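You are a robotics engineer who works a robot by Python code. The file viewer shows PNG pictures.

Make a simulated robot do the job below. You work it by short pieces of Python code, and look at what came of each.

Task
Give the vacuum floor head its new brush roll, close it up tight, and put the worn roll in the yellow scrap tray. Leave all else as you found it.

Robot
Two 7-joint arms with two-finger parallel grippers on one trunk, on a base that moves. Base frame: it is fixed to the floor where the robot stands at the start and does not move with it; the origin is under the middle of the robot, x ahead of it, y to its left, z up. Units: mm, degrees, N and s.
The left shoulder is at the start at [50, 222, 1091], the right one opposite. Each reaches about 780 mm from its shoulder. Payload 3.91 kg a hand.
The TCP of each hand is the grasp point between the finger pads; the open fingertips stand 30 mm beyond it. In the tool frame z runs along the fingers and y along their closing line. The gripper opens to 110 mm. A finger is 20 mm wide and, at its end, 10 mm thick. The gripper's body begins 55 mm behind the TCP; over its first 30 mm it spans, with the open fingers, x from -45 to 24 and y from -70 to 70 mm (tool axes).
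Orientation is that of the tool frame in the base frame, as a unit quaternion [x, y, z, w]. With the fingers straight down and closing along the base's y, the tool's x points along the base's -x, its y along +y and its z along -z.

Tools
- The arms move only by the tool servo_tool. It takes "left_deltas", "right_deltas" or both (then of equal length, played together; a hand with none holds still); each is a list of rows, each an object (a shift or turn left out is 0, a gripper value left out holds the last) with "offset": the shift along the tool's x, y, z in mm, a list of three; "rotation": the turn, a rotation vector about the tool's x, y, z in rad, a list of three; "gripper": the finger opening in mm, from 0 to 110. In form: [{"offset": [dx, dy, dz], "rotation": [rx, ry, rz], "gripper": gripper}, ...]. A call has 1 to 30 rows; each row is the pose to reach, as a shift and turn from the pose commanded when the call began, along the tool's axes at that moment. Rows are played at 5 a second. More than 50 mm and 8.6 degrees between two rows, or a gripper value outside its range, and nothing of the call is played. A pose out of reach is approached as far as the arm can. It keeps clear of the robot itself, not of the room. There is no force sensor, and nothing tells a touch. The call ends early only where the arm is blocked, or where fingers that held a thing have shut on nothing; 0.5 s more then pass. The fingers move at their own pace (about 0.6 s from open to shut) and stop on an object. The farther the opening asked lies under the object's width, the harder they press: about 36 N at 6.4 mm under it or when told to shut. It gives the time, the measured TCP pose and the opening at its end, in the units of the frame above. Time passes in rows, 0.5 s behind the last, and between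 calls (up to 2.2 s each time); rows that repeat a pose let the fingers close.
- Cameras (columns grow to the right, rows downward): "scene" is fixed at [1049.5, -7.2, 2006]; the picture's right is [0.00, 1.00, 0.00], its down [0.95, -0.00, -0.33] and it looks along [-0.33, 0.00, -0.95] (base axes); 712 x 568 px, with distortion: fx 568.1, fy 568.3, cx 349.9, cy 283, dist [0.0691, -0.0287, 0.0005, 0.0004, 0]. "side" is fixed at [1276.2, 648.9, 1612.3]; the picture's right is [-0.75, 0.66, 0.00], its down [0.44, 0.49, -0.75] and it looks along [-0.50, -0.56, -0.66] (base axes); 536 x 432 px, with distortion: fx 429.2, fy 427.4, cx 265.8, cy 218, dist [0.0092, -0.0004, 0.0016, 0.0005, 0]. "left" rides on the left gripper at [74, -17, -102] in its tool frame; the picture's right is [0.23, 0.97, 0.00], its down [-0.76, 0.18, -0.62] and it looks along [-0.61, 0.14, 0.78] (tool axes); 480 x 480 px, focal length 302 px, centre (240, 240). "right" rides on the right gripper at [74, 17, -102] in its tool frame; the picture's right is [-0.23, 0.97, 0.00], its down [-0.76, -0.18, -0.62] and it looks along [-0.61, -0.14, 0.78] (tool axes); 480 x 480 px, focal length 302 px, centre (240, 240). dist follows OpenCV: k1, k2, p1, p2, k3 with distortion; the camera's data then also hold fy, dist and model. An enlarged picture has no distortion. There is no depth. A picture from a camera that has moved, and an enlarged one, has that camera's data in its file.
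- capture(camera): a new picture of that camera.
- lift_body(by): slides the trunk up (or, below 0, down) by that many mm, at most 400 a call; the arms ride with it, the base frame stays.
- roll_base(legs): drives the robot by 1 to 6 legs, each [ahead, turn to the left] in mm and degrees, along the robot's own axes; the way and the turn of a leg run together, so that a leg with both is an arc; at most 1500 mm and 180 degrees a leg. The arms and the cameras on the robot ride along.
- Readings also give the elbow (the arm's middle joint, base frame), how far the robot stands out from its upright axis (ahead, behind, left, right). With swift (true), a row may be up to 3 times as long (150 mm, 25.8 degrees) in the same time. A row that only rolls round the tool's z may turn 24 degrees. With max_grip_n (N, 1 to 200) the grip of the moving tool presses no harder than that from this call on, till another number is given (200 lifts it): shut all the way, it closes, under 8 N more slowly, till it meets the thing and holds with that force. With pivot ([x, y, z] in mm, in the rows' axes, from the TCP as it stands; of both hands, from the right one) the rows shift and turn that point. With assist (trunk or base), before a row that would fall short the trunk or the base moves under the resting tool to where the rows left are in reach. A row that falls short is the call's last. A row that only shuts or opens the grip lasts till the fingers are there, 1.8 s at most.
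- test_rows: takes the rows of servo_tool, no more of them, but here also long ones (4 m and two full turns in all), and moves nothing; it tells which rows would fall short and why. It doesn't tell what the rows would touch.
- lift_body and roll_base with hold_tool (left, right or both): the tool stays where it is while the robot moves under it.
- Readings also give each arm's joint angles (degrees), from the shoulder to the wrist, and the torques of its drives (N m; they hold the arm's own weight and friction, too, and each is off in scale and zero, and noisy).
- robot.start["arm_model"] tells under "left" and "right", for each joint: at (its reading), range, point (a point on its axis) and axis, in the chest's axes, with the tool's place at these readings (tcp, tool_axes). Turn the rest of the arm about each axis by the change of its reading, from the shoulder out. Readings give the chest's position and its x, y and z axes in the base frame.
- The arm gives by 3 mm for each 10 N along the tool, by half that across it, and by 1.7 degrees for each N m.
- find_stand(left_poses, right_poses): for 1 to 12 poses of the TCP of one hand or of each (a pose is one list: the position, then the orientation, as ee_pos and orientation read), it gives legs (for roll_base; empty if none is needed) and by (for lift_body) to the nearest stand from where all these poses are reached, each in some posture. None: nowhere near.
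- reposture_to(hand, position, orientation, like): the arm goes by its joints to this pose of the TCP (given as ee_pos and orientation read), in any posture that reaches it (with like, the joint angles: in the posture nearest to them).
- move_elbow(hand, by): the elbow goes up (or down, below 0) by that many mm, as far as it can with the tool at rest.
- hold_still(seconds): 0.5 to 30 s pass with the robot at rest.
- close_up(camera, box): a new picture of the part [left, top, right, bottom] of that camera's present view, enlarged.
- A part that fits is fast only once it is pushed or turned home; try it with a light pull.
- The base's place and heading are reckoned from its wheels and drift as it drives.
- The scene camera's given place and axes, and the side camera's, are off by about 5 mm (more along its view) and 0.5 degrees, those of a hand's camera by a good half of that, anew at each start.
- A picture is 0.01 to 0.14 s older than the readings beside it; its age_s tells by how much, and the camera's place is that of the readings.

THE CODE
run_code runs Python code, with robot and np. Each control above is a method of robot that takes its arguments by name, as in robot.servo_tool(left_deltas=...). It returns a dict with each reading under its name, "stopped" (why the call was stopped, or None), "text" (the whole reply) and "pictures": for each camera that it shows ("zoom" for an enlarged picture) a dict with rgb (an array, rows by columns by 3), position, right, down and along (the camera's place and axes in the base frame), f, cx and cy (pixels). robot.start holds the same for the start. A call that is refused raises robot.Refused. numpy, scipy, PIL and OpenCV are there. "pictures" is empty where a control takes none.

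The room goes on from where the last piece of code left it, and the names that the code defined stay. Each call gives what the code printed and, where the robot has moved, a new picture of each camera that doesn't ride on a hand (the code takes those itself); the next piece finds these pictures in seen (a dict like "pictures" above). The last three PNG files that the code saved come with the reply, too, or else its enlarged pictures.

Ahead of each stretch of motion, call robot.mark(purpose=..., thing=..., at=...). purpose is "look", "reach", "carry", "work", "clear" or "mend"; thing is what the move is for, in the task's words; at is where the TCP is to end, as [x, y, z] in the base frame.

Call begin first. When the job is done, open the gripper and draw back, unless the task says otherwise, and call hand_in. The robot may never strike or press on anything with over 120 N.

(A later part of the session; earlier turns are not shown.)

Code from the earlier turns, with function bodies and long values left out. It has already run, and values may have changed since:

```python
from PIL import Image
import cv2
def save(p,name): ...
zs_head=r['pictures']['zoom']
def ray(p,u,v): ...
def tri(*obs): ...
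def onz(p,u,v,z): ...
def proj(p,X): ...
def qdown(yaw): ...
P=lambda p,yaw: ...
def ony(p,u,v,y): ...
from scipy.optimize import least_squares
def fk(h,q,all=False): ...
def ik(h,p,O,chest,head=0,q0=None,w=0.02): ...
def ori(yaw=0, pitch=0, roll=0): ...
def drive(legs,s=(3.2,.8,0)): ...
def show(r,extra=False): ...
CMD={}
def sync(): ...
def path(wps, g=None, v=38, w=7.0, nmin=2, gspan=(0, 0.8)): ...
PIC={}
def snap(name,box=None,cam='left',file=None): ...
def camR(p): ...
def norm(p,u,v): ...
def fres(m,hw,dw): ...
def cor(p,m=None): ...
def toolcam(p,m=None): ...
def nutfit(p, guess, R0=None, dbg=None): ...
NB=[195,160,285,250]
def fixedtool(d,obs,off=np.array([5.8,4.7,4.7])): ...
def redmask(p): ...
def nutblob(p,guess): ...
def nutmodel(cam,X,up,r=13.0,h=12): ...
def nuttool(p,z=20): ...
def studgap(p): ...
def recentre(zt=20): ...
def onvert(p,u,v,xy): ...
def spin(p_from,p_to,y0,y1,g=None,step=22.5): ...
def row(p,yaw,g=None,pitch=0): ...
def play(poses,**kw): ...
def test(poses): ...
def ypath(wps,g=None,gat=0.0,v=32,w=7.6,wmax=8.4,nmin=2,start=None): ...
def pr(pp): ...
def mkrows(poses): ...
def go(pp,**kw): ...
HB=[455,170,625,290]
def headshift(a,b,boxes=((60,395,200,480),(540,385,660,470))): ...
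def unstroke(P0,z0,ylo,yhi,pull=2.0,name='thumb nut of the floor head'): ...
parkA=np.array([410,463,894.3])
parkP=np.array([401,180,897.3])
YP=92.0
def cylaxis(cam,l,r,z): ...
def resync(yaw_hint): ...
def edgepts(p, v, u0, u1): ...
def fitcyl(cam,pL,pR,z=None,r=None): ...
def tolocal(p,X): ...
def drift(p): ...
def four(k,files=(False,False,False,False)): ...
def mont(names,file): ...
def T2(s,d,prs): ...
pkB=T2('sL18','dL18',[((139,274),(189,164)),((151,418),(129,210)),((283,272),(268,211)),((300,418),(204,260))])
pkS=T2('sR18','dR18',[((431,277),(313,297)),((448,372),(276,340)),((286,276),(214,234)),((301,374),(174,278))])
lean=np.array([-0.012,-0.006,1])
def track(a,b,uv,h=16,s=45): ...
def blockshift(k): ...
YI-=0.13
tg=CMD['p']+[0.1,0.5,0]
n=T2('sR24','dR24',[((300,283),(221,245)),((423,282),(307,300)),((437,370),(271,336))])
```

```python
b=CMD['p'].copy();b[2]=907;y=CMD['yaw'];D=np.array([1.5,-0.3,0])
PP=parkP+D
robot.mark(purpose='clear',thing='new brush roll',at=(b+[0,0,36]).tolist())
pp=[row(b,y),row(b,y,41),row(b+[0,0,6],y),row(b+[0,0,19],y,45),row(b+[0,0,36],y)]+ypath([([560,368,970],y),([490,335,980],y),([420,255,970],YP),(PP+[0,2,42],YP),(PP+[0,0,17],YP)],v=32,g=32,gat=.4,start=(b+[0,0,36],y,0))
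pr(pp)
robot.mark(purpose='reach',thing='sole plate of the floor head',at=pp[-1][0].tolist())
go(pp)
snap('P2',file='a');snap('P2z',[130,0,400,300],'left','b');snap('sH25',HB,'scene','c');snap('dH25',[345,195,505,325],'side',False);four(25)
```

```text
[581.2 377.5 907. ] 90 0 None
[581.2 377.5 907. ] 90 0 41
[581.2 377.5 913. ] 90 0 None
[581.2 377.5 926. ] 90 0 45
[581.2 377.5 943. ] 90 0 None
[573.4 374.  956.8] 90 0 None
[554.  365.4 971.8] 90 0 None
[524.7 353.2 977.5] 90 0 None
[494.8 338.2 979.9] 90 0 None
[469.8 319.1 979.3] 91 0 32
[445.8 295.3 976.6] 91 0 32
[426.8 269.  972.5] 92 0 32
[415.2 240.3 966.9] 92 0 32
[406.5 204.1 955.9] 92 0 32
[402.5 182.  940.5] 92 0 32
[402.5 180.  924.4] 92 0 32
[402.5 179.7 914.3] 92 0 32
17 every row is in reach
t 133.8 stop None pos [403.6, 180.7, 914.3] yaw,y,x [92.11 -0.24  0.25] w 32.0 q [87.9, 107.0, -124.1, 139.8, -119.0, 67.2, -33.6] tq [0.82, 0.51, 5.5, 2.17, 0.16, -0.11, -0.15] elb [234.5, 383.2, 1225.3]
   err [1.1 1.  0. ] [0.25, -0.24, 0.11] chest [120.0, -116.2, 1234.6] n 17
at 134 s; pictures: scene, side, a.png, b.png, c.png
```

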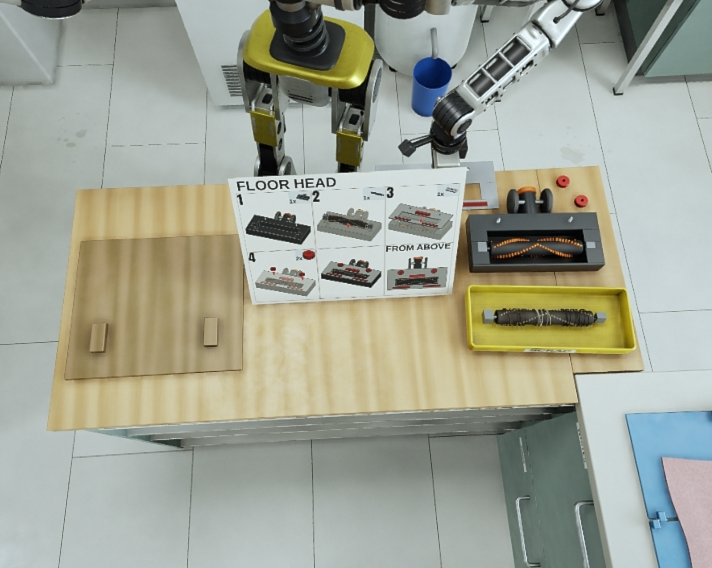

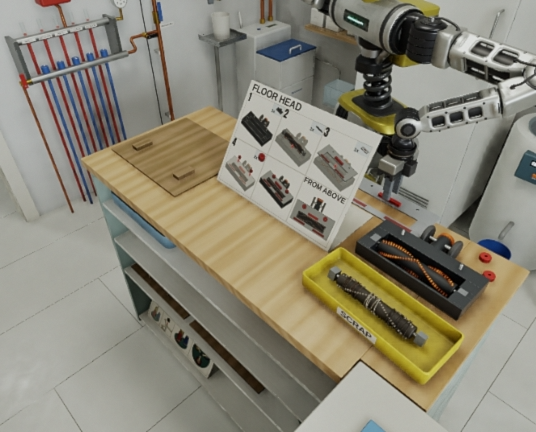

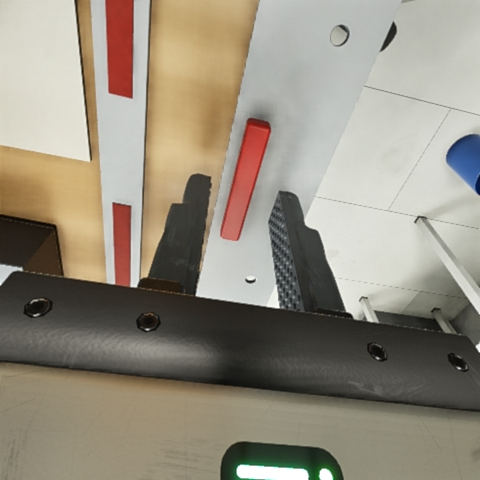

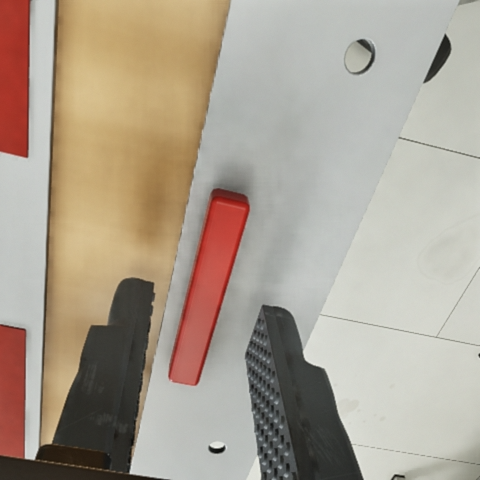

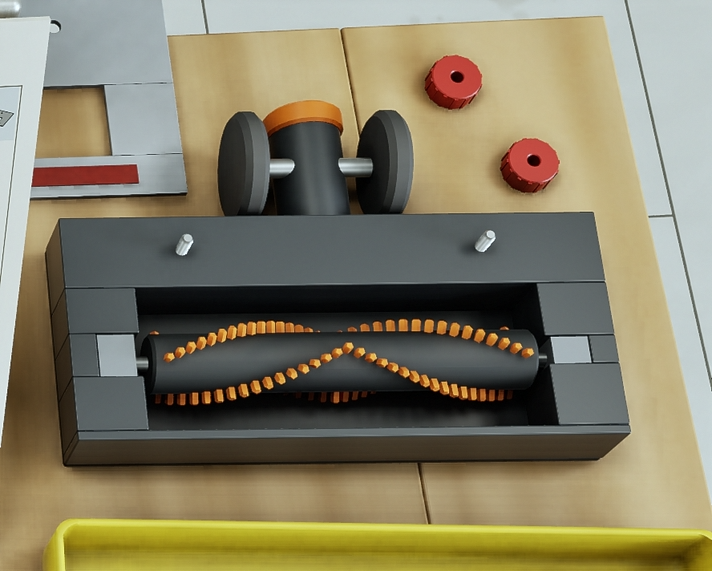

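```python
tz=toolcam(PIC['P2z'])
for z in (48,49,50,51):
    a=onz(tz,360,56.5,z);b=onz(tz,217,447.5,z);print(z,a,b,np.linalg.norm(a-b),(a+b)/2,np.degrees(np.arctan2(*(a-b)[[1,0]])))
a1=onz(toolcam(PIC['G1a']),211,227,48);b1=onz(toolcam(PIC['G1b']),216,231,48);print('ref',a1,b1,np.linalg.norm(a1-b1))
print('ref held',onz(toolcam(PIC['G2a']),283,228,32),onz(toolcam(PIC['G3']),350,39,32))
zs=np.linspace(45,55,101);L=[np.linalg.norm(onz(tz,360,56.5,z)-onz(tz,217,447.5,z)) for z in zs];zp=np.interp(149.5,L,zs);print(zp)
g4=np.array([onz(tz,*uv,zp-11.5) for uv in [(212,198),(250,204),(197,385),(169,381)]]);print(g4.mean(0))
```

```text
48 [75.14 24.1  48.  ] [-71.57  23.67  48.  ] 146.70977808176346 [ 1.79 23.89 48.  ] 0.166283342540213
49 [75.13 24.38 49.  ] [-72.56  23.96  49.  ] 147.69171639371393 [ 1.28 24.17 49.  ] 0.16628334254021163
50 [75.12 24.67 50.  ] [-73.56  24.24  50.  ] 148.6736547056644 [ 0.78 24.45 50.  ] 0.16628334254021299
51 [75.11 24.96 51.  ] [-74.55  24.52  51.  ] 149.65559301761485 [ 0.28 24.74 51.  ] 0.16628334254021165
ref [73.37 21.08 48.  ] [-76.27  22.21  48.  ] 149.6447814315455
ref held [75.29 23.67 32.  ] [75.11 23.6  32.  ]
50.8415450179291
[ 1.16  0.45 39.34]
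at 134 s; pictures: none, as the robot has not moved
```

```python
PP=CMD['p']+CMD['O']@[0.4,0.8,18.3];YP2=YP-0.15
robot.mark(purpose='reach',thing='sole plate of the floor head',at=PP.tolist())
r=go([row(PP+[0,0,z],YP2,26) for z in (12,4,0)]+[row(PP,YP2),row(PP,YP2,0)])
snap('P3',file='a');snap('P3a',[315,10,375,70],'left',False)
assert 10<r['left_gripper_width']<12.5
G2=np.array([581.2-32.3,377.3,935.0]);YG2=90.5
pp=ypath([(PP+[0,0,10],YP2),(PP+[0,0,56],YP2),([405,230,974],YP2),([446,330,978],YG2),([530,372,978],YG2),(G2+[0,0,30],YG2),(G2+[0,0,18],YG2)],v=30)
pr(pp)
robot.mark(purpose='carry',thing='sole plate of the floor head',at=pp[-1][0].tolist())
go(pp)
snap('P4',file='a');snap('P4a',[315,10,375,70],'left',False);snap('sH26',HB,'scene',False);snap('dH26',[345,195,505,325],'side',False)
mont(['P4a','G3a','G2a'],'b');mont(['sH26','dH26'],'c')
```

```text
5 every row is in reach
t 135.3 stop None pos [402.0, 178.4, 896.7] yaw,y,x [92.11 -0.24  0.25] w 11.4 q [82.2, 103.3, -124.0, 137.8, -122.5, 62.1, -29.8] tq [1.54, 1.04, 5.22, 2.24, -0.02, -0.12, -0.05] elb [255.4, 382.0, 1229.7]
   err [ 0.29 -0.87  0.7 ] [0.25, -0.24, 0.26] chest [119.7, -117.2, 1233.7] n 5
[401.7 179.3 898.9] 92 0 None
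[401.7 179.3 913.5] 92 0 None
[401.7 179.3 946.9] 92 0 None
[402.4 192.6 964.1] 92 0 None
[404.7 226.5 973.6] 92 0 None
[409.8 255.2 975.7] 92 0 None
[419.9 285.3 977. ] 91 0 None
[433.5 312.6 977.8] 91 0 None
[449.2 333.2 978. ] 90 0 None
[473.5 349.3 978. ] 90 0 None
[503.3 362.5 978. ] 90 0 None
[529.5 371.8 978. ] 90 0 None
[548.8 377.3 965.6] 90 0 None
[548.9 377.3 957.1] 90 0 None
[548.9 377.3 953. ] 90 0 None
15 every row is in reach
t 138.7 stop None pos [551.1, 377.0, 952.7] yaw,y,x [90.81  0.    0.16] w 11.3 q [86.5, 100.1, -104.2, 89.2, -89.2, 72.3, -84.6] tq [3.16, 0.79, 8.84, -0.04, 0.1, -0.02, -0.02] elb [276.4, 379.7, 1230.5]
   err [ 2.2 -0.3 -0.3] [0.16, 0.0, 0.31] chest [119.9, -117.2, 1233.2] n 15
at 139 s; pictures: scene, side, a.png, b.png, c.png
```

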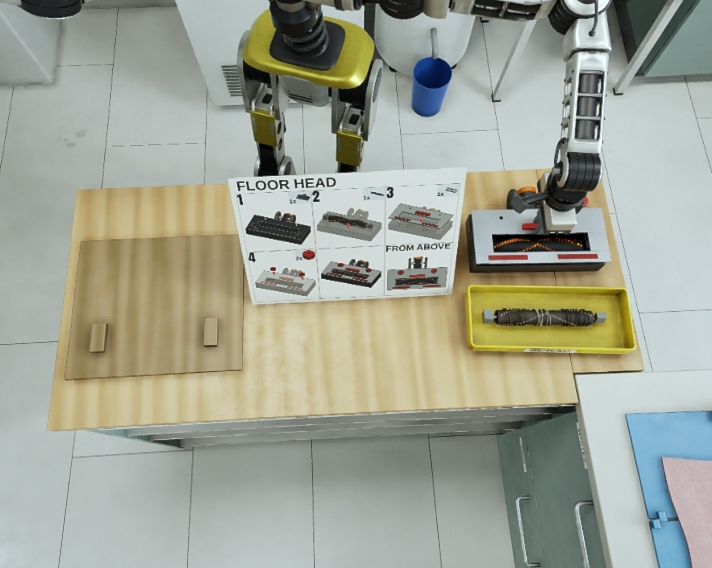

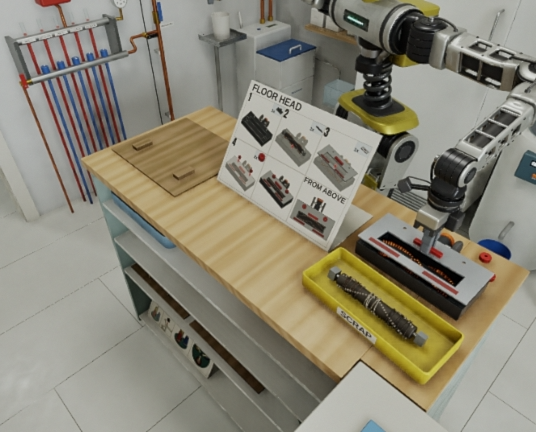

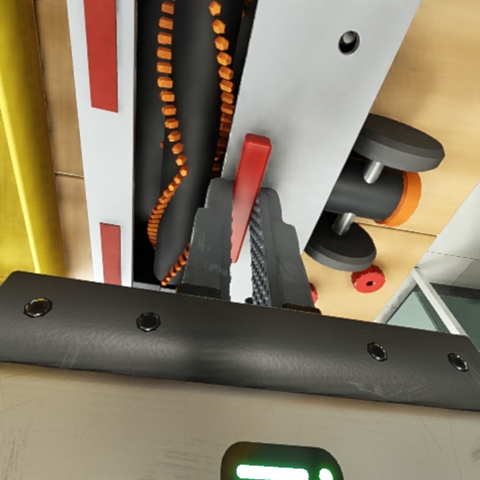

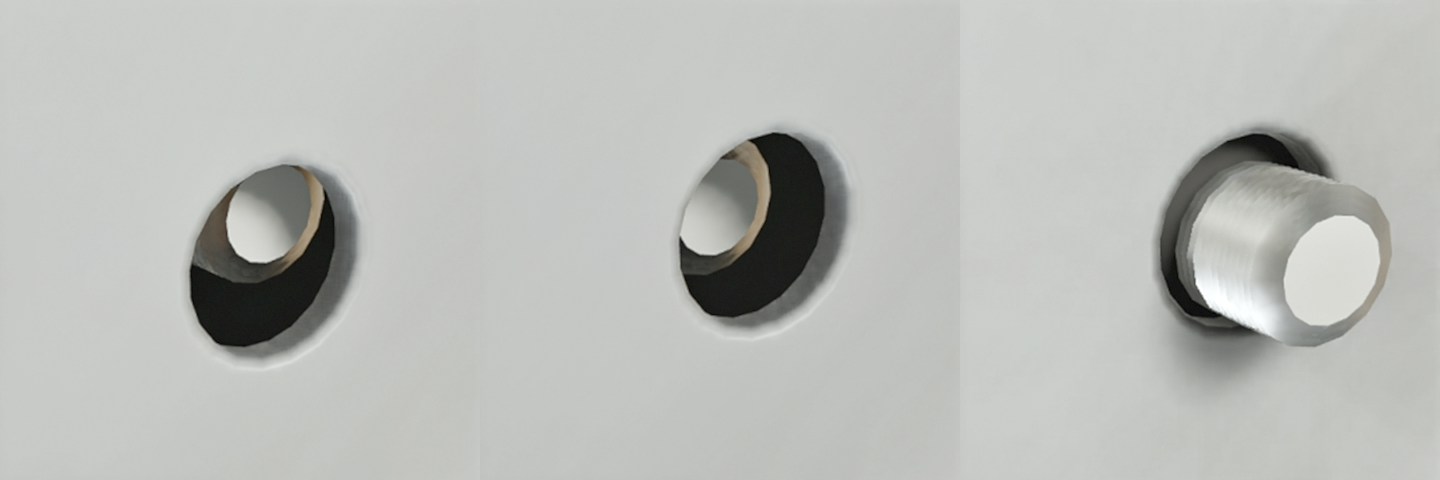

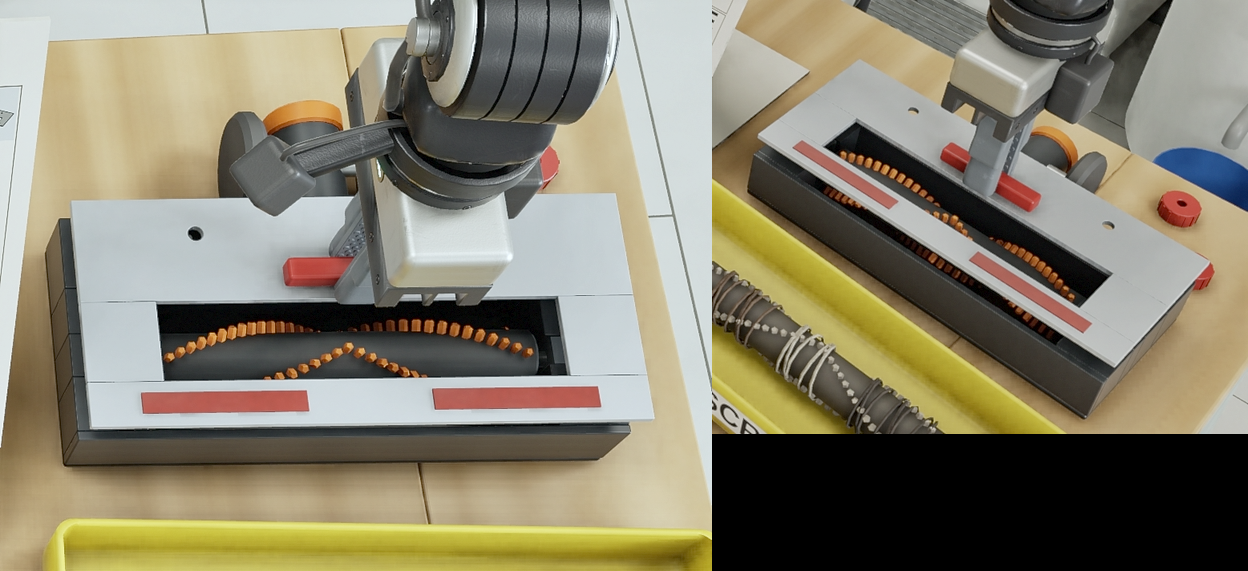

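```python
tz=toolcam(PIC['P4a']);h=onz(tz,276,262,32);s_=onz(tz,269,213,40.5);print(h,s_,s_-h,CMD['O']@(s_-h))
print('hole dia',np.linalg.norm(onz(tz,296,155,32)-onz(tz,254,369,32)))
pl=T2('sH26','dH26',[((71,200),(150,60)),((616,193),(497,260)),((654,418),(402,367)),((89,429),(46,135))])
bd=T2('sH25','dH25',[((184,238),(198,118)),((489,235),(391,234))])
pl0=T2('sH10','dG1',[((62,215),(50,74))])
print(np.degrees(np.arctan2(*(pl[1]-pl[0])[[1,0]])),np.degrees(np.arctan2(*(pl[2]-pl[3])[[1,0]])))
s=PIC['sH25'];c4=np.array([onz(s,59,219,904.7),onz(s,594,212,906),onz(s,629,424,906),onz(s,77,432,904.7)]);print(c4,np.degrees(np.arctan2(*(c4[1]-c4[0])[[1,0]])),np.degrees(np.arctan2(*(c4[2]-c4[3])[[1,0]])))
d=pl-c4;print(d-np.outer(d[:,2],lean),d[:,2])
```

```text
[74.   23.94 32.  ] [75.6  25.42 40.5 ] [1.6  1.48 8.5 ] [-1.47 -1.61 -8.5 ]
hole dia 8.357257582346735
[[516.08 249.83 925.08   0.5 ]
 [515.78 516.12 928.85   0.4 ]
 [632.97 518.66 924.25   1.1 ]
 [636.33 249.86 924.46   0.6 ]]
[[532.78 306.08 916.01   0.2 ]
 [532.13 456.38 916.15   0.2 ]]
[[516.84 248.25 908.8    0.  ]]
90.06499123356897 90.71664796915499
[[517.01 247.58 904.7 ]
 [514.61 515.01 906.  ]
 [628.09 515.8  906.  ]
 [630.91 248.23 904.7 ]] 90.514596338237 90.60444825817048
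[[-0.68  2.38  0.  ]
 [ 1.45  1.26  0.  ]
 [ 5.1   2.97  0.  ]
 [ 5.66  1.75  0.  ]] [20.38 22.85 18.25 19.76]
at 139 s; pictures: none, as the robot has not moved
```

```python
def hedge(p,u0,u1,v0,v1,z,hw=4):
    g=cv2.cvtColor(p['rgb'],cv2.COLOR_RGB2GRAY).astype(float);P=[]
    for u in range(u0,u1,3):
        v=int(round(v0+(v1-v0)*(u-u0)/(u1-u0)));d=np.abs(np.diff(g[v-hw:v+hw+1,u-1:u+2].mean(1)));k=np.argmax(d);sl=slice(max(k-1,0),k+2)
        P.append(onz(p,u,v-hw+.5+(np.arange(2*hw)[sl]@d[sl])/d[sl].sum(),z))
    P=np.array(P);s=least_squares(lambda x:P[:,0]-x[0]+np.radians(x[1])*(P[:,1]-382),[P[:,0].mean(),0],loss='cauchy',f_scale=.1);return s.x
print('plate now',hedge(PIC['sH26'],95,648,429,418.5,926.5),hedge(PIC['sH26'],76,610,200,193,926.5))
print('body now',hedge(PIC['sH25'],64,590,219,212,905.3),hedge(PIC['sH25'],70,592,465,459,867),hedge(PIC['sH26'],70,592,465,459,867))
print('start plate',hedge(zs_head,86,630,439,432,908.5),hedge(zs_head,68,595,216,210,908.5),'body',hedge(zs_head,72,594,467,462,867))
```

```text
plate now [636.1    0.65] [515.67   0.7 ]
body now [515.21   0.59] [633.68   0.53] [633.68   0.53]
start plate [635.92   0.56] [515.61   0.54] body [634.79   0.54]
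at 139 s; pictures: none, as the robot has not moved
```

```python
G2=CMD['p']+[-1.45,-1.55,0];G2[2]=934.0
robot.mark(purpose='carry',thing='sole plate of the floor head',at=G2.tolist())
go([row(G2+[0,0,z],YG2-0.08) for z in (17,14.5,11.5,7.5,3,0)])
snap('P5',file='a');snap('P5a',[315,10,375,70],'left',False);snap('P5b',[220,265,280,325],'left',False);snap('sH27',HB,'scene',False);snap('dH27',[345,195,505,325],'side',False);snap('dB27',[435,245,495,320],'side',False)
mont(['P5a','P5b','dB27'],'b');mont(['sH27','dH27'],'c')
print('plate now',hedge(PIC['sH27'],86,628,437,430,908.5),hedge(PIC['sH27'],70,592,465,459,867))
```

```text
6 every row is in reach
t 140.0 stop None pos [549.2, 375.7, 935.6] yaw,y,x [90.49 -0.24  0.08] w 11.3 q [84.8, 99.1, -106.4, 88.6, -88.7, 68.4, -84.7] tq [2.13, 0.17, 6.84, -0.23, 0.46, -0.16, 0.0] elb [279.4, 377.8, 1232.3]
   err [ 1.75 -0.05  1.6 ] [0.08, -0.24, 0.07] chest [119.5, -117.4, 1233.3] n 6
plate now [634.05   0.45] [633.66   0.52]
at 140 s; pictures: scene, side, a.png, b.png, c.png
```

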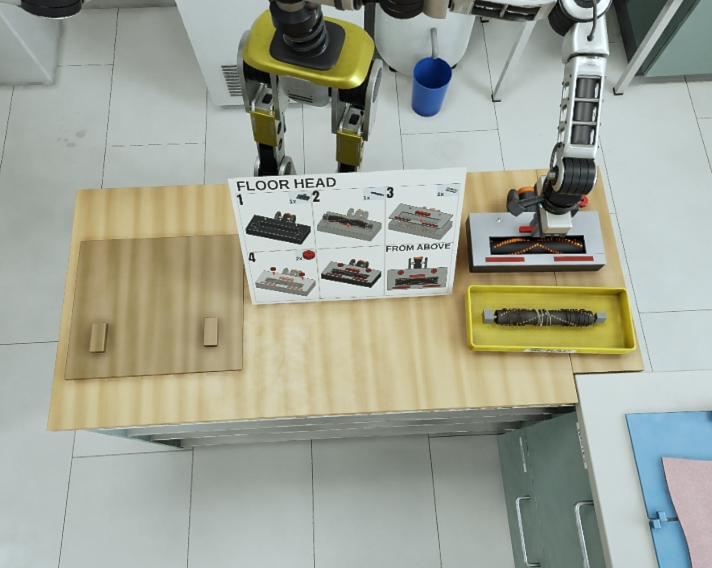

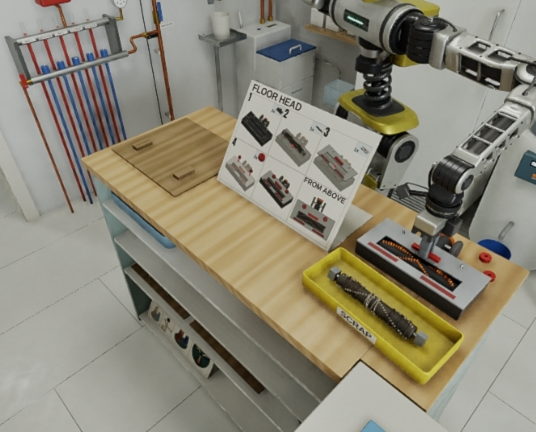

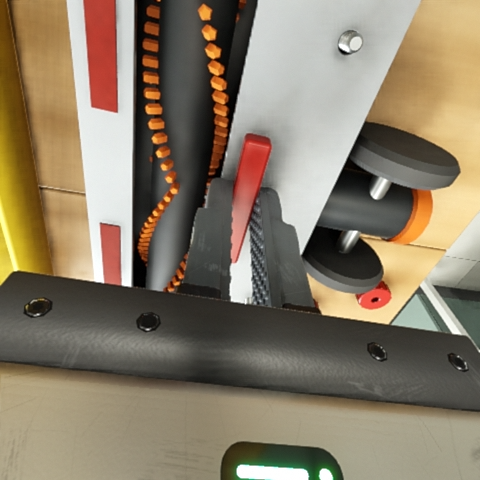

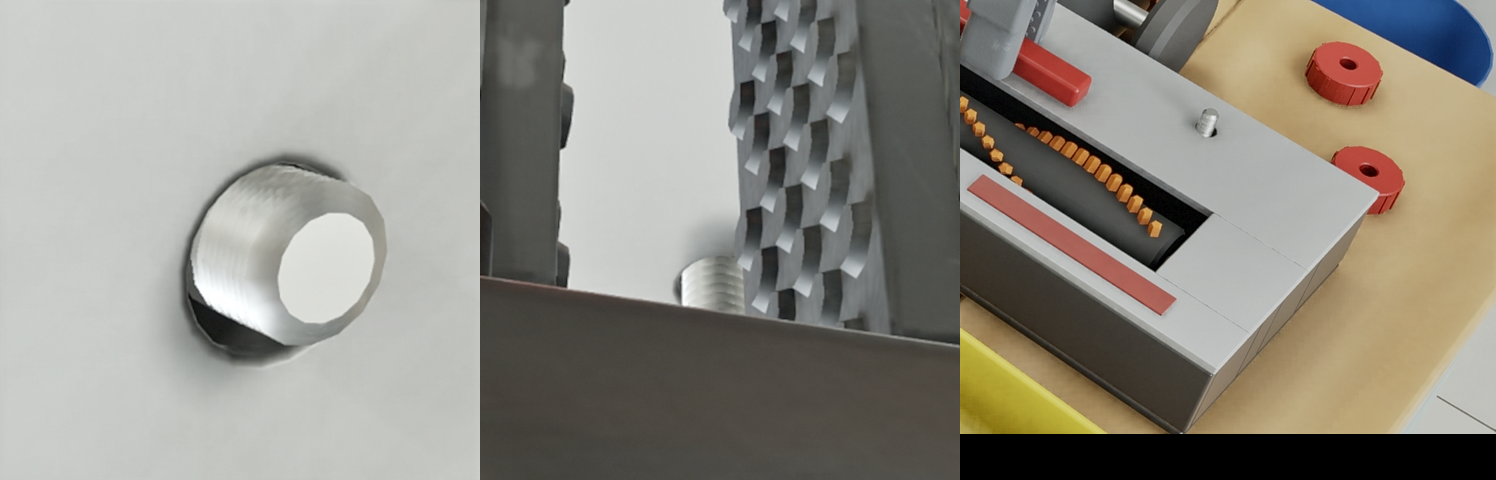

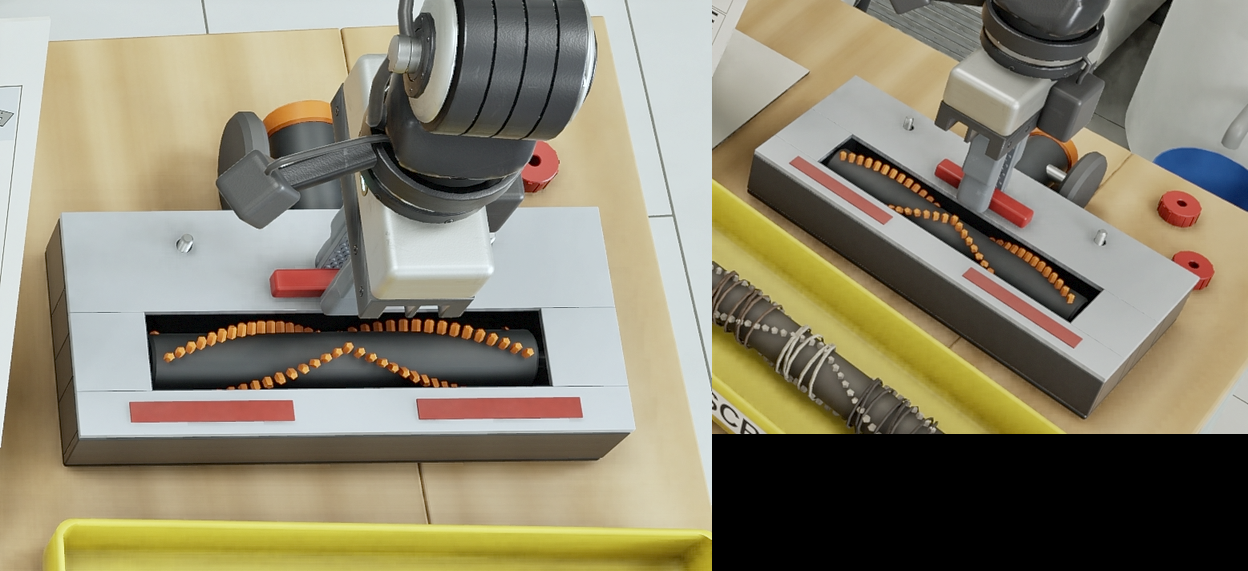

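```python
tz=toolcam(PIC['P5a']);sA=onz(tz,326,268,22.2);print(sA);SA=CMD['p']+CMD['O']@sA;SA[2]=935.2;print('stud A (cmd)',SA)
b=G2+[0.6,-0.8,0.8];y=CMD['yaw'];QA=parkA+D
robot.mark(purpose='reach',thing='thumb nut of the floor head',at=(QA+[0,0,15]).tolist())
pp=[row(b,y),row(b,y,38)]+ypath([(b+[0,0,17],y+2),([520,398,980],115),([440,455,975],168),(QA+[0,0,36],200),(QA+[0,0,15],210)],v=28,start=(b,y,0))
pr(pp);go(pp)
p=snap('Q1f',[160,120,330,290],'left','c');snap('dQ1',[455,225,515,280],'side','b');snap('sH28',HB,'scene','a');print(nuttool(p,35))
print('plate now',hedge(PIC['sH28'],86,628,437,430,908.5),hedge(PIC['sH28'],70,592,465,459,867))
```

```text
[74.5  23.01 22.2 ]
stud A (cmd) [524.99 301.09 935.2 ]
[548.1 375.  934.8] 90 0 None
[548.1 375.  934.8] 90 0 38
[548.1 375.  942.4] 91 0 None
[547.8 375.2 954.6] 93 0 None
[541.9 380.2 966.3] 99 0 None
[531.5 388.8 975.7] 107 0 None
[520.8 397.4 980. ] 114 0 None
[511.1 405.  979.9] 121 0 None
[500.5 413.5 979.7] 128 0 None
[489.4 422.3 979.3] 135 0 None
[478.2 431.1 978.8] 142 0 None
[467.1 439.2 978. ] 148 0 None
[456.7 446.3 977.1] 155 0 None
[447.2 451.8 976.1] 162 0 None
[439.1 455.3 974.8] 169 0 None
[431.1 457.7 970.2] 176 0 None
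[423.2 459.9 961.4] 182 0 None
[416.4 461.6 950. ] 189 0 None
[412.3 462.5 937.6] 196 0 None
[411.5 462.7 925.2] 203 0 None
[411.5 462.7 914.8] 208 0 None
[411.5 462.7 909.3] 210 0 None
22 every row is in reach
t 145.1 stop None pos [412.7, 464.2, 909.3] yaw,y,x [-149.73   -0.25   -0.05] w 38.1 q [92.6, 121.2, -117.4, 89.2, -91.0, 64.7, 14.5] tq [-0.95, -0.49, 7.75, -0.3, 0.16, -0.11, 0.01] elb [169.2, 375.2, 1221.5]
   err [1.2 1.5 0. ] [-0.05, -0.25, 0.27] chest [118.6, -116.0, 1237.7] n 22
(array([ 2.71,  1.27, 35.  ]), np.float64(0.9928144470765096))
plate now [634.02   0.44] [633.66   0.52]
at 145 s; pictures: scene, side, c.png, b.png, a.png
```

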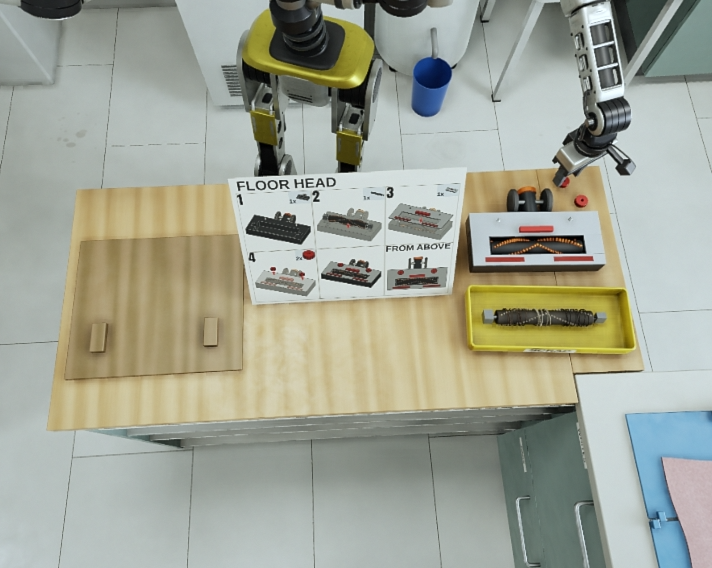

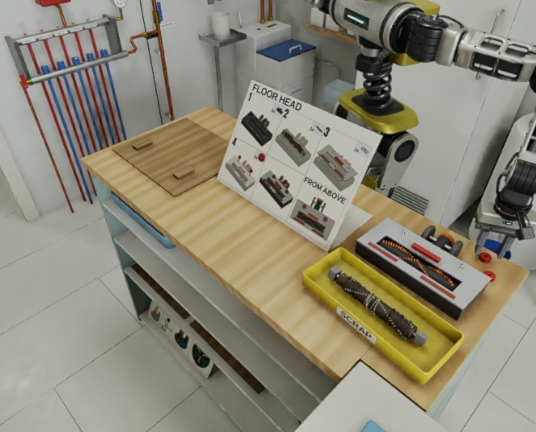

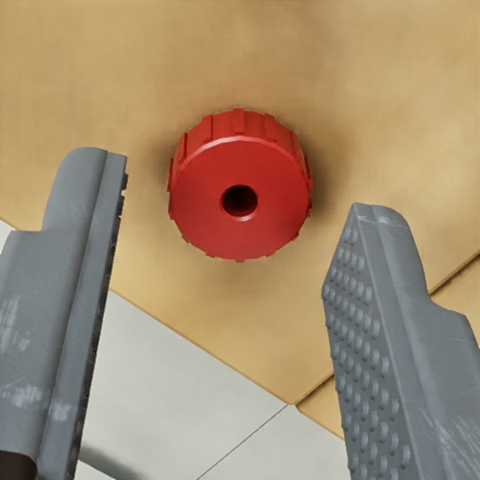

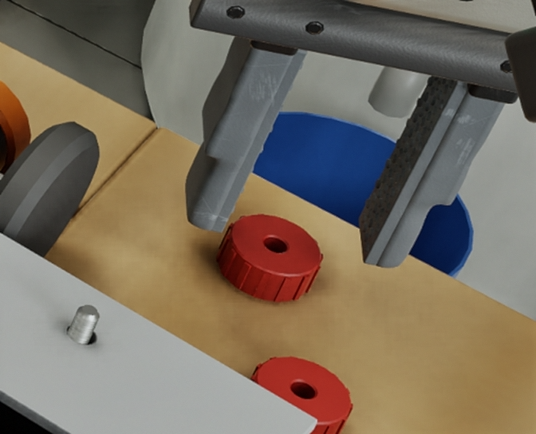

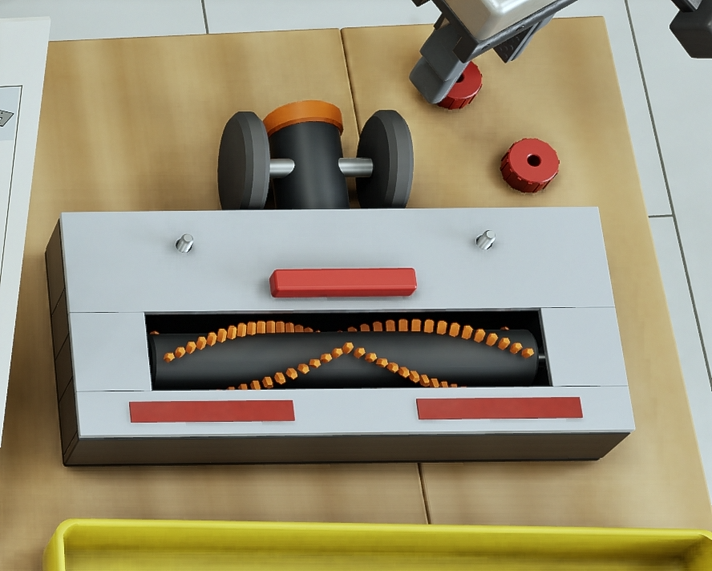

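```python
w=38.1+1.5
dt=fixedtool(PIC['dQ1'],[((9.75,w/2,30),(223,232)),((9.75,-w/2,30),(362,264)),((-9.75,-w/2,30),(360,214))])
X,res=tri((toolcam(PIC['Q1f']),238.5,203),(dt,276,245));print(X,res)
assert abs(X[2]-35)<2.5
z=(X[2]*2+35.3)/3;X=nuttool(PIC['Q1f'],z)[0]+[.1,-.05,0];print(X)
QA=CMD['p']+CMD['O']@(X-[0,0,20]);print(QA)
robot.mark(purpose='reach',thing='thumb nut of the floor head',at=QA.tolist())
go([row(QA+[0,0,z],210,36) for z in (9,3,0)])
p=snap('Q2n',NB,'left','c');snap('dQ2',[455,225,515,280],'side','b');print(nuttool(p,20))
```

```text
shift [[-1.2830362499512376, -0.9120695615486341], [-4.9140986191951015, 0.7318476322382139], [-2.0279820810642377, -4.3302614636655505]]
[ 0.82  1.53 38.43] [0.1, 0.1]
Traceback (most recent call last):
  File "code72", line 5, in <module>
    assert abs(X[2]-35)<2.5
           ^^^^^^^^^^^^^^^^
AssertionError
at 145 s; pictures: none, as the robot has not moved
```

```python
uv=np.array(track('sH10','sH28',(424,92),h=18,s=20))-(424,92);print(uv)
Xf=onz(PIC['sH10'],424,92,880);s0=PIC['sH10'];tc=toolcam(PIC['Q1f'])
X0=onz(toolcam(PIC['PA1n']),249,277,20);print(X0)
s=least_squares(lambda d:np.r_[(proj(s0,Xf+d)-proj(s0,Xf)-uv)/2.0,(proj(tc,X0-CMD['O'].T@d)-(238.5,203))/5.8],np.array([1,1,15.]));print(s.x,s.fun,X0-CMD['O'].T@s.x)
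```

```text
[  2.14 -10.69]
[-0.07  0.21 20.  ]
[-3.01 -2.1   9.64] [-0.29 -1.78 -0.88  1.54] [ 3.58 -0.11 29.64]
at 145 s; pictures: none, as the robot has not moved
```

```python
op=CMD['O']@[0,(38.1-24.6)/2,0]
s=least_squares(lambda d:np.r_[(proj(s0,Xf+d+op)-proj(s0,Xf)-uv)/2.0,(proj(tc,X0-CMD['O'].T@d)-(238.5,203))/5.8],np.array([1,1,15.]));X=X0-CMD['O'].T@s.x;print(s.x,s.fun,X)
assert abs(X[2]-35)<2
z=(X[2]+35)/2;X=nuttool(PIC['Q1f'],z)[0]+[.1,-.05,0];print(X)
QA=CMD['p']+CMD['O']@(X-[0,0,20]);print(QA)
robot.mark(purpose='reach',thing='thumb nut of the floor head',at=QA.tolist())
go([row(QA+[0,0,z],210) for z in (9,3,0)])
p=snap('Q2n',NB,'left','c');snap('dQ2',[455,225,515,280],'side','b');print(nuttool(p,20))
```

```text
[-0.94  0.65 17.3 ] [-0.13 -0.76 -0.39  0.7 ] [ 0.42  1.24 37.3 ]
Traceback (most recent call last):
  File "code74", line 4, in <module>
    assert abs(X[2]-35)<2
           ^^^^^^^^^^^^^^
AssertionError
at 145 s; pictures: none, as the robot has not moved
```

```python
X=nuttool(PIC['Q1f'],36.5)[0]+[.1,-.05,0];print(X)
QA=CMD['p']+CMD['O']@(X-[0,0,20.5]);print(QA)
robot.mark(purpose='reach',thing='thumb nut of the floor head',at=QA.tolist())
go([row(QA+[0,0,z],210) for z in (10,3.5,0)])
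p=snap('Q2n',NB,'left','c');snap('dQ2',[455,225,515,280],'side','b');print(nuttool(p,20));snap('sH29',HB,'scene','a')
uv=np.array(track('sH10','sH29',(424,92),h=18,s=20))-(424,92);print(uv)
pc=proj(toolcam(p),nuttool(p,20)[0]);tc=toolcam(p)
s=least_squares(lambda d:np.r_[(proj(s0,Xf+d+op)-proj(s0,Xf)-uv)/2.0,(proj(tc,X0-CMD['O'].T@d)-pc)/11],np.array([1,1,1.]));X=X0-CMD['O'].T@s.x;print(s.x,s.fun,X)
```

```text
[ 2.04  1.43 36.5 ]
[413.98 462.48 893.3 ]
3 every row is in reach
t 145.9 stop None pos [415.5, 462.3, 894.0] yaw,y,x [-149.87   -0.14   -0.08] w 38.1 q [93.4, 119.3, -121.0, 87.7, -90.4, 61.9, 14.7] tq [-0.9, -0.68, 7.79, 0.19, 0.01, -0.14, 0.02] elb [176.9, 378.8, 1218.1]
   err [ 1.52 -0.18  0.7 ] [-0.08, -0.14, 0.13] chest [118.6, -115.9, 1237.8] n 3
(array([ 0.46, -1.53, 20.  ]), np.float64(0.9960118463697961))
[-9.73  9.46]
[ 2.29 -0.65  2.07] [-0.06 -0.84 -0.46  0.68] [-1.73 -1.5  22.07]
at 146 s; pictures: scene, side, c.png, b.png, a.png
```

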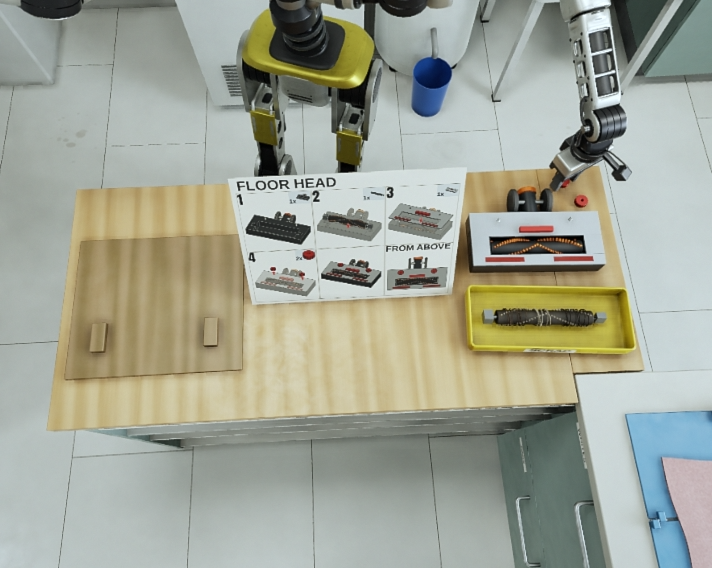

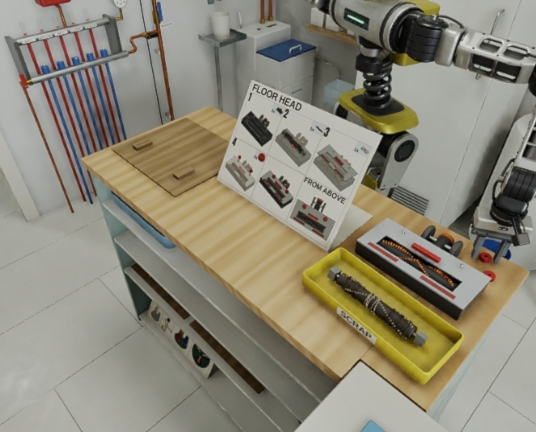

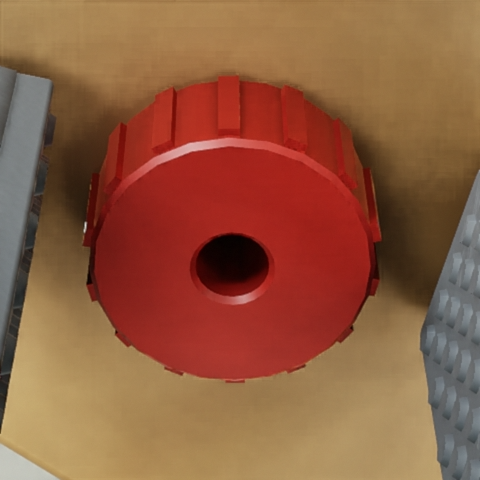

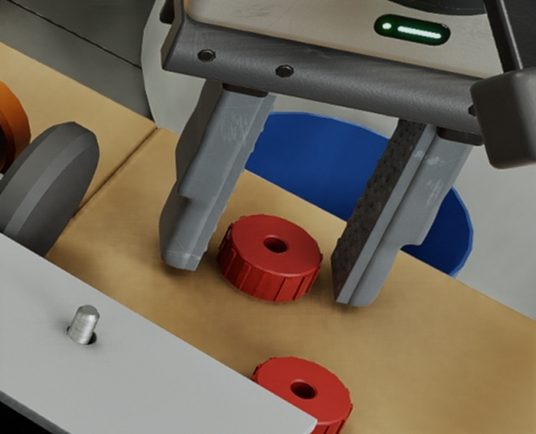

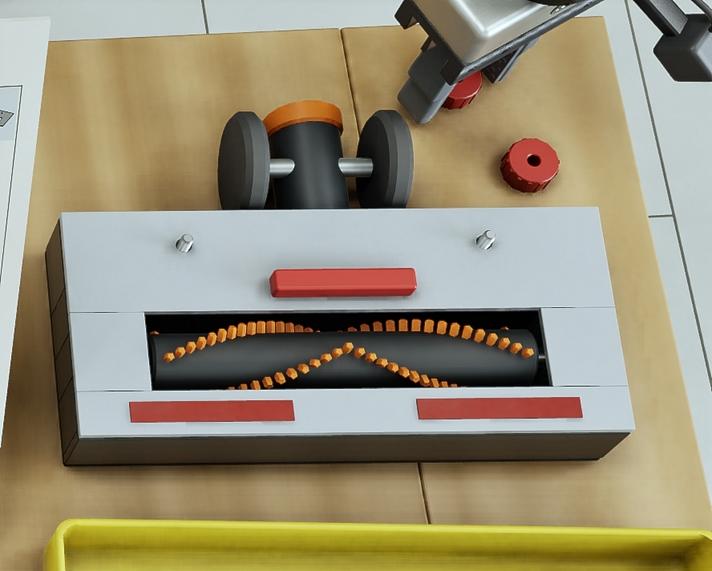

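```python
QA=CMD['p']+CMD['O']@[-0.1,-1.3,0.2]
robot.mark(purpose='reach',thing='thumb nut of the floor head',at=QA.tolist())
r=play([row(QA,210),row(QA,210,0)])
snap('Q3n',NB,'left',False);assert 23<r['left_gripper_width']<26
pp=ypath([(QA+[0,0,35],222),([440,430,978],255),([505,335,982],298),(SA+[0,0,28],318),(SA+[0,0,17],325)],v=28)
robot.mark(purpose='carry',thing='thumb nut of the floor head',at=pp[-1][0].tolist())
go(pp)
DA=[378,200,433,250];SAb=[478,192,533,237]
snap('Q4n',NB,'left',False);snap('Q4',file='a');snap('dA4',DA,'side',False);snap('sA4',SAb,'scene',False)
mont(['Q3n','Q4n'],'b');mont(['sA4','dA4'],'c')
```

```text
t 146.6 stop None pos [415.0, 463.9, 892.0] yaw,y,x [-149.87   -0.14   -0.08] w 24.7 q [93.5, 119.1, -121.2, 87.2, -90.2, 61.7, 14.3] tq [-1.12, -1.06, 7.54, 0.1, 0.02, -0.07, -0.02] elb [174.8, 379.4, 1222.7]
   err [ 1.76  0.34 -1.1 ] [-0.08, -0.14, 0.13] chest [118.6, -116.0, 1237.8] n 2
17 every row is in reach
t 150.4 stop None pos [526.7, 300.6, 952.0] yaw,y,x [-34.91  -0.22  -0.07] w 24.7 q [89.3, 102.4, -107.2, 106.7, -95.1, 72.7, 165.7] tq [2.43, -0.17, 8.46, 0.28, 0.19, -0.05, -0.09] elb [265.1, 381.0, 1227.8]
   err [ 1.71 -0.49 -0.2 ] [-0.07, -0.22, 0.09] chest [118.7, -116.5, 1233.9] n 17
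at 150 s; pictures: scene, side, a.png, b.png, c.png
```

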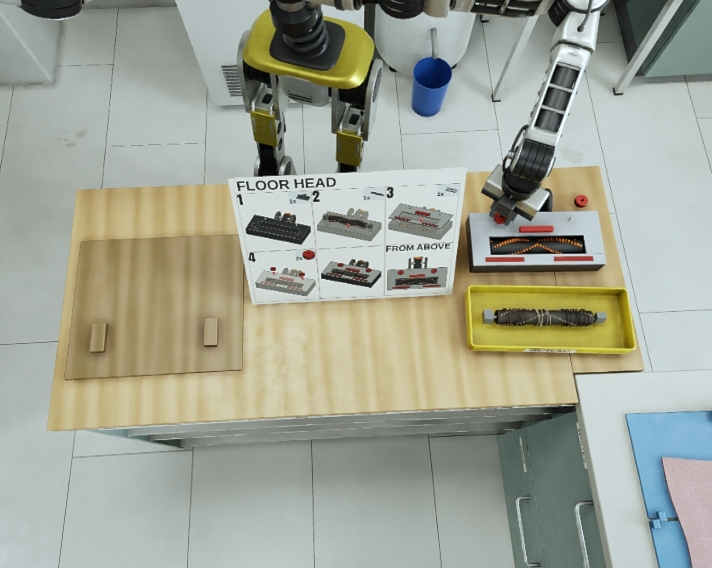

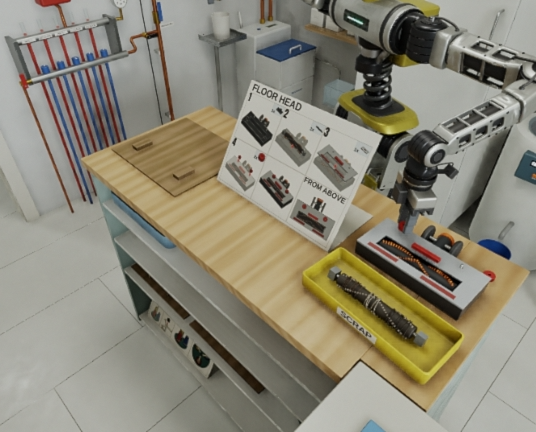

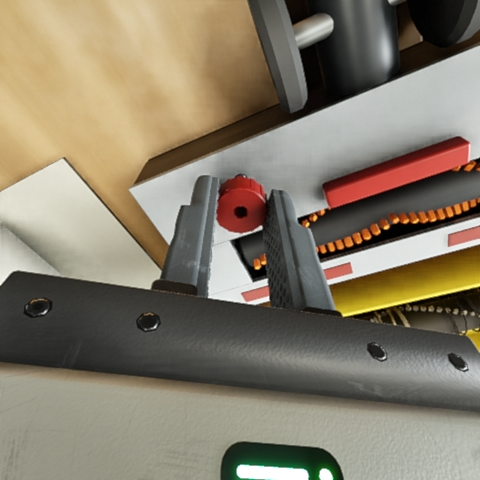

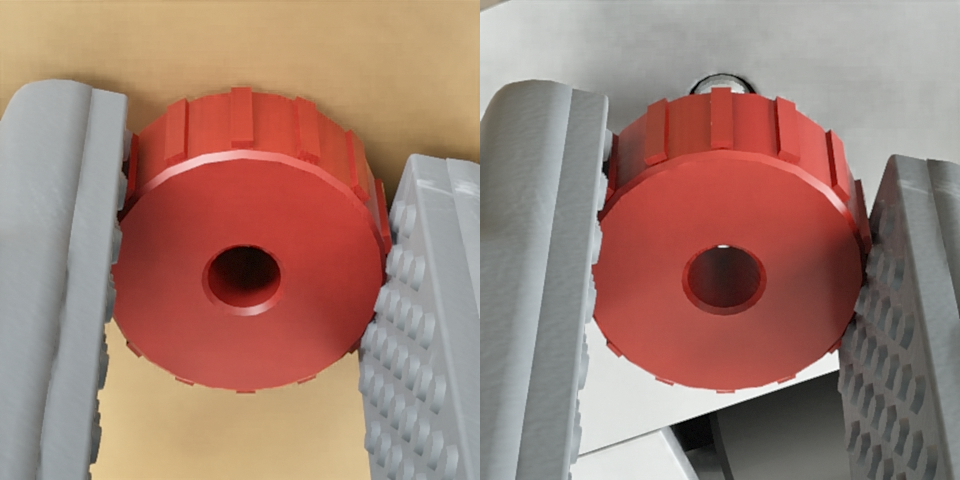

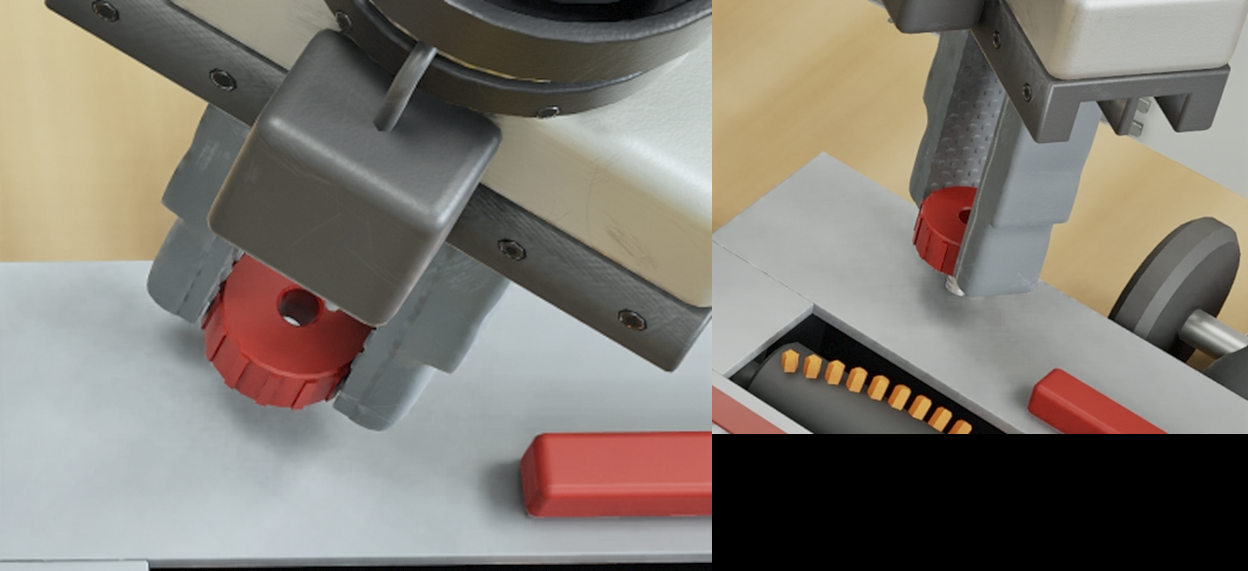

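```python
n_=T2('sA4','dA4',[((301,303),(259,215))])[0]
stA=T2('sH28','dL25',[((187,237),(490,131))])[0]
d=n_-stA;print(d-lean*d[2],d[2])
tc=toolcam(PIC['Q4n']);print('nut',onz(tc,245,280,20.3));
for z in (48,49,50,51):print(z,onz(tc,245,78,z)-[3,0,0])
tf=toolcam(PIC['Q4']);c=onz(tf,128,189,49.3);print('corner',CMD['O']@c)
c0=onz(toolcam(PIC['A1']),128,129,45.7)-onz(toolcam(PIC['A1f']),229,221,33.7);print('corner-stud before',ori(0)@c0)
Image.fromarray(np.hstack([cv2.resize(PIC['Q4n']['rgb'][50:130,190:300],None,fx=6,fy=6,interpolation=cv2.INTER_CUBIC),cv2.resize(PIC['dA4']['rgb'][180:300,190:310],None,fx=4,fy=4,interpolation=cv2.INTER_CUBIC)])).save('a.png')
```

```text
[[536.09 306.13 936.02   0.3 ]]
[[533.52 306.79 917.89   0.2 ]]
[ 2.79 -0.55  0.  ] 18.130545027969447
nut [-0.65 -0.02 20.3 ]
48 [ 2.33 -1.32 48.  ]
49 [ 1.85 -1.2  49.  ]
50 [ 1.37 -1.09 50.  ]
51 [ 0.9  -0.97 51.  ]
corner [-20.07 -60.24 -49.3 ]
corner-stud before [-18.16 -60.03 -12.  ]
at 150 s; pictures: a.png
```

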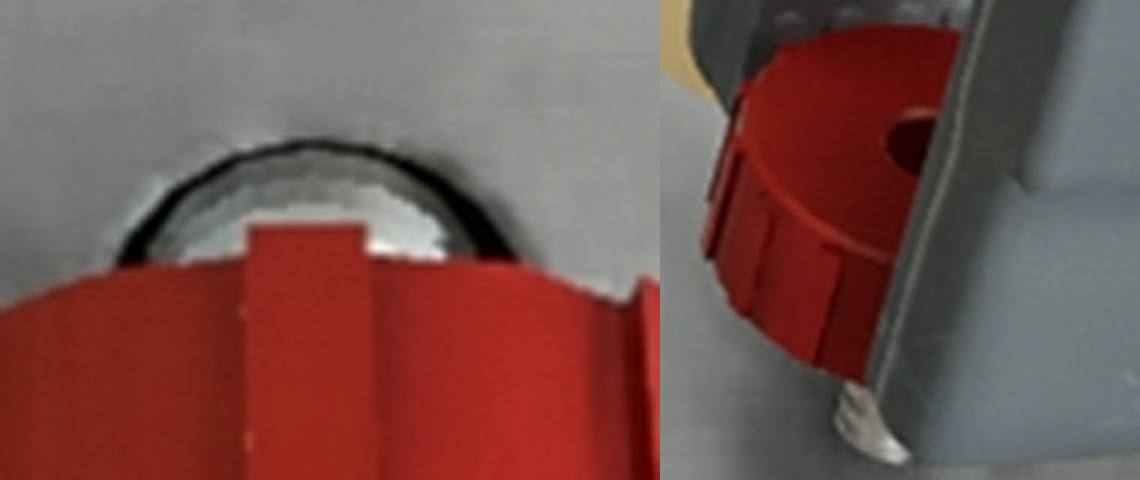

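```python
tg=CMD['p']+[-2.5,0.4,-4.3]
robot.mark(purpose='carry',thing='thumb nut of the floor head',at=tg.tolist())
go([row(tg+[0,0,1.5],325),row(tg,325)])
snap('Q5n',NB,'left','b');snap('dA5',DA,'side',False);snap('sA5',SAb,'scene',False)
mont(['sA5','dA5'],'c')
def shift3(s0,s1,a,d0,d1,b,X,h=20):
    ds=np.array(track(s0,s1,a,h))-a;dd=np.array(track(d0,d1,b,h))-b
    s=least_squares(lambda x:np.r_[proj(PIC[s0],X+x)-proj(PIC[s0],X)-ds,proj(PIC[d0],X+x)-proj(PIC[d0],X)-dd],np.zeros(3));print('shift',s.x,s.fun);return s.x
d=n_+shift3('sA4','sA5',(301,303),'dA4','dA5',(250,215),n_)-stA;print(d-lean*d[2],d[2])
```

```text
2 every row is in reach
t 151.1 stop None pos [523.7, 301.9, 948.0] yaw,y,x [-35.17   0.03  -0.11] w 24.7 q [88.7, 102.8, -107.7, 107.0, -95.4, 71.8, 165.5] tq [2.23, 0.36, 7.94, 0.19, 0.13, -0.06, -0.08] elb [259.5, 377.2, 1231.8]
   err [1.21 0.41 0.1 ] [-0.11, 0.03, -0.17] chest [118.8, -116.6, 1233.8] n 2
shift [-3.28  0.73 -4.23] [ 0.04 -0.06 -0.1   0.05]
[-0.55  0.15  0.  ] 13.902119345930032
at 151 s; pictures: scene, side, b.png, c.png
```

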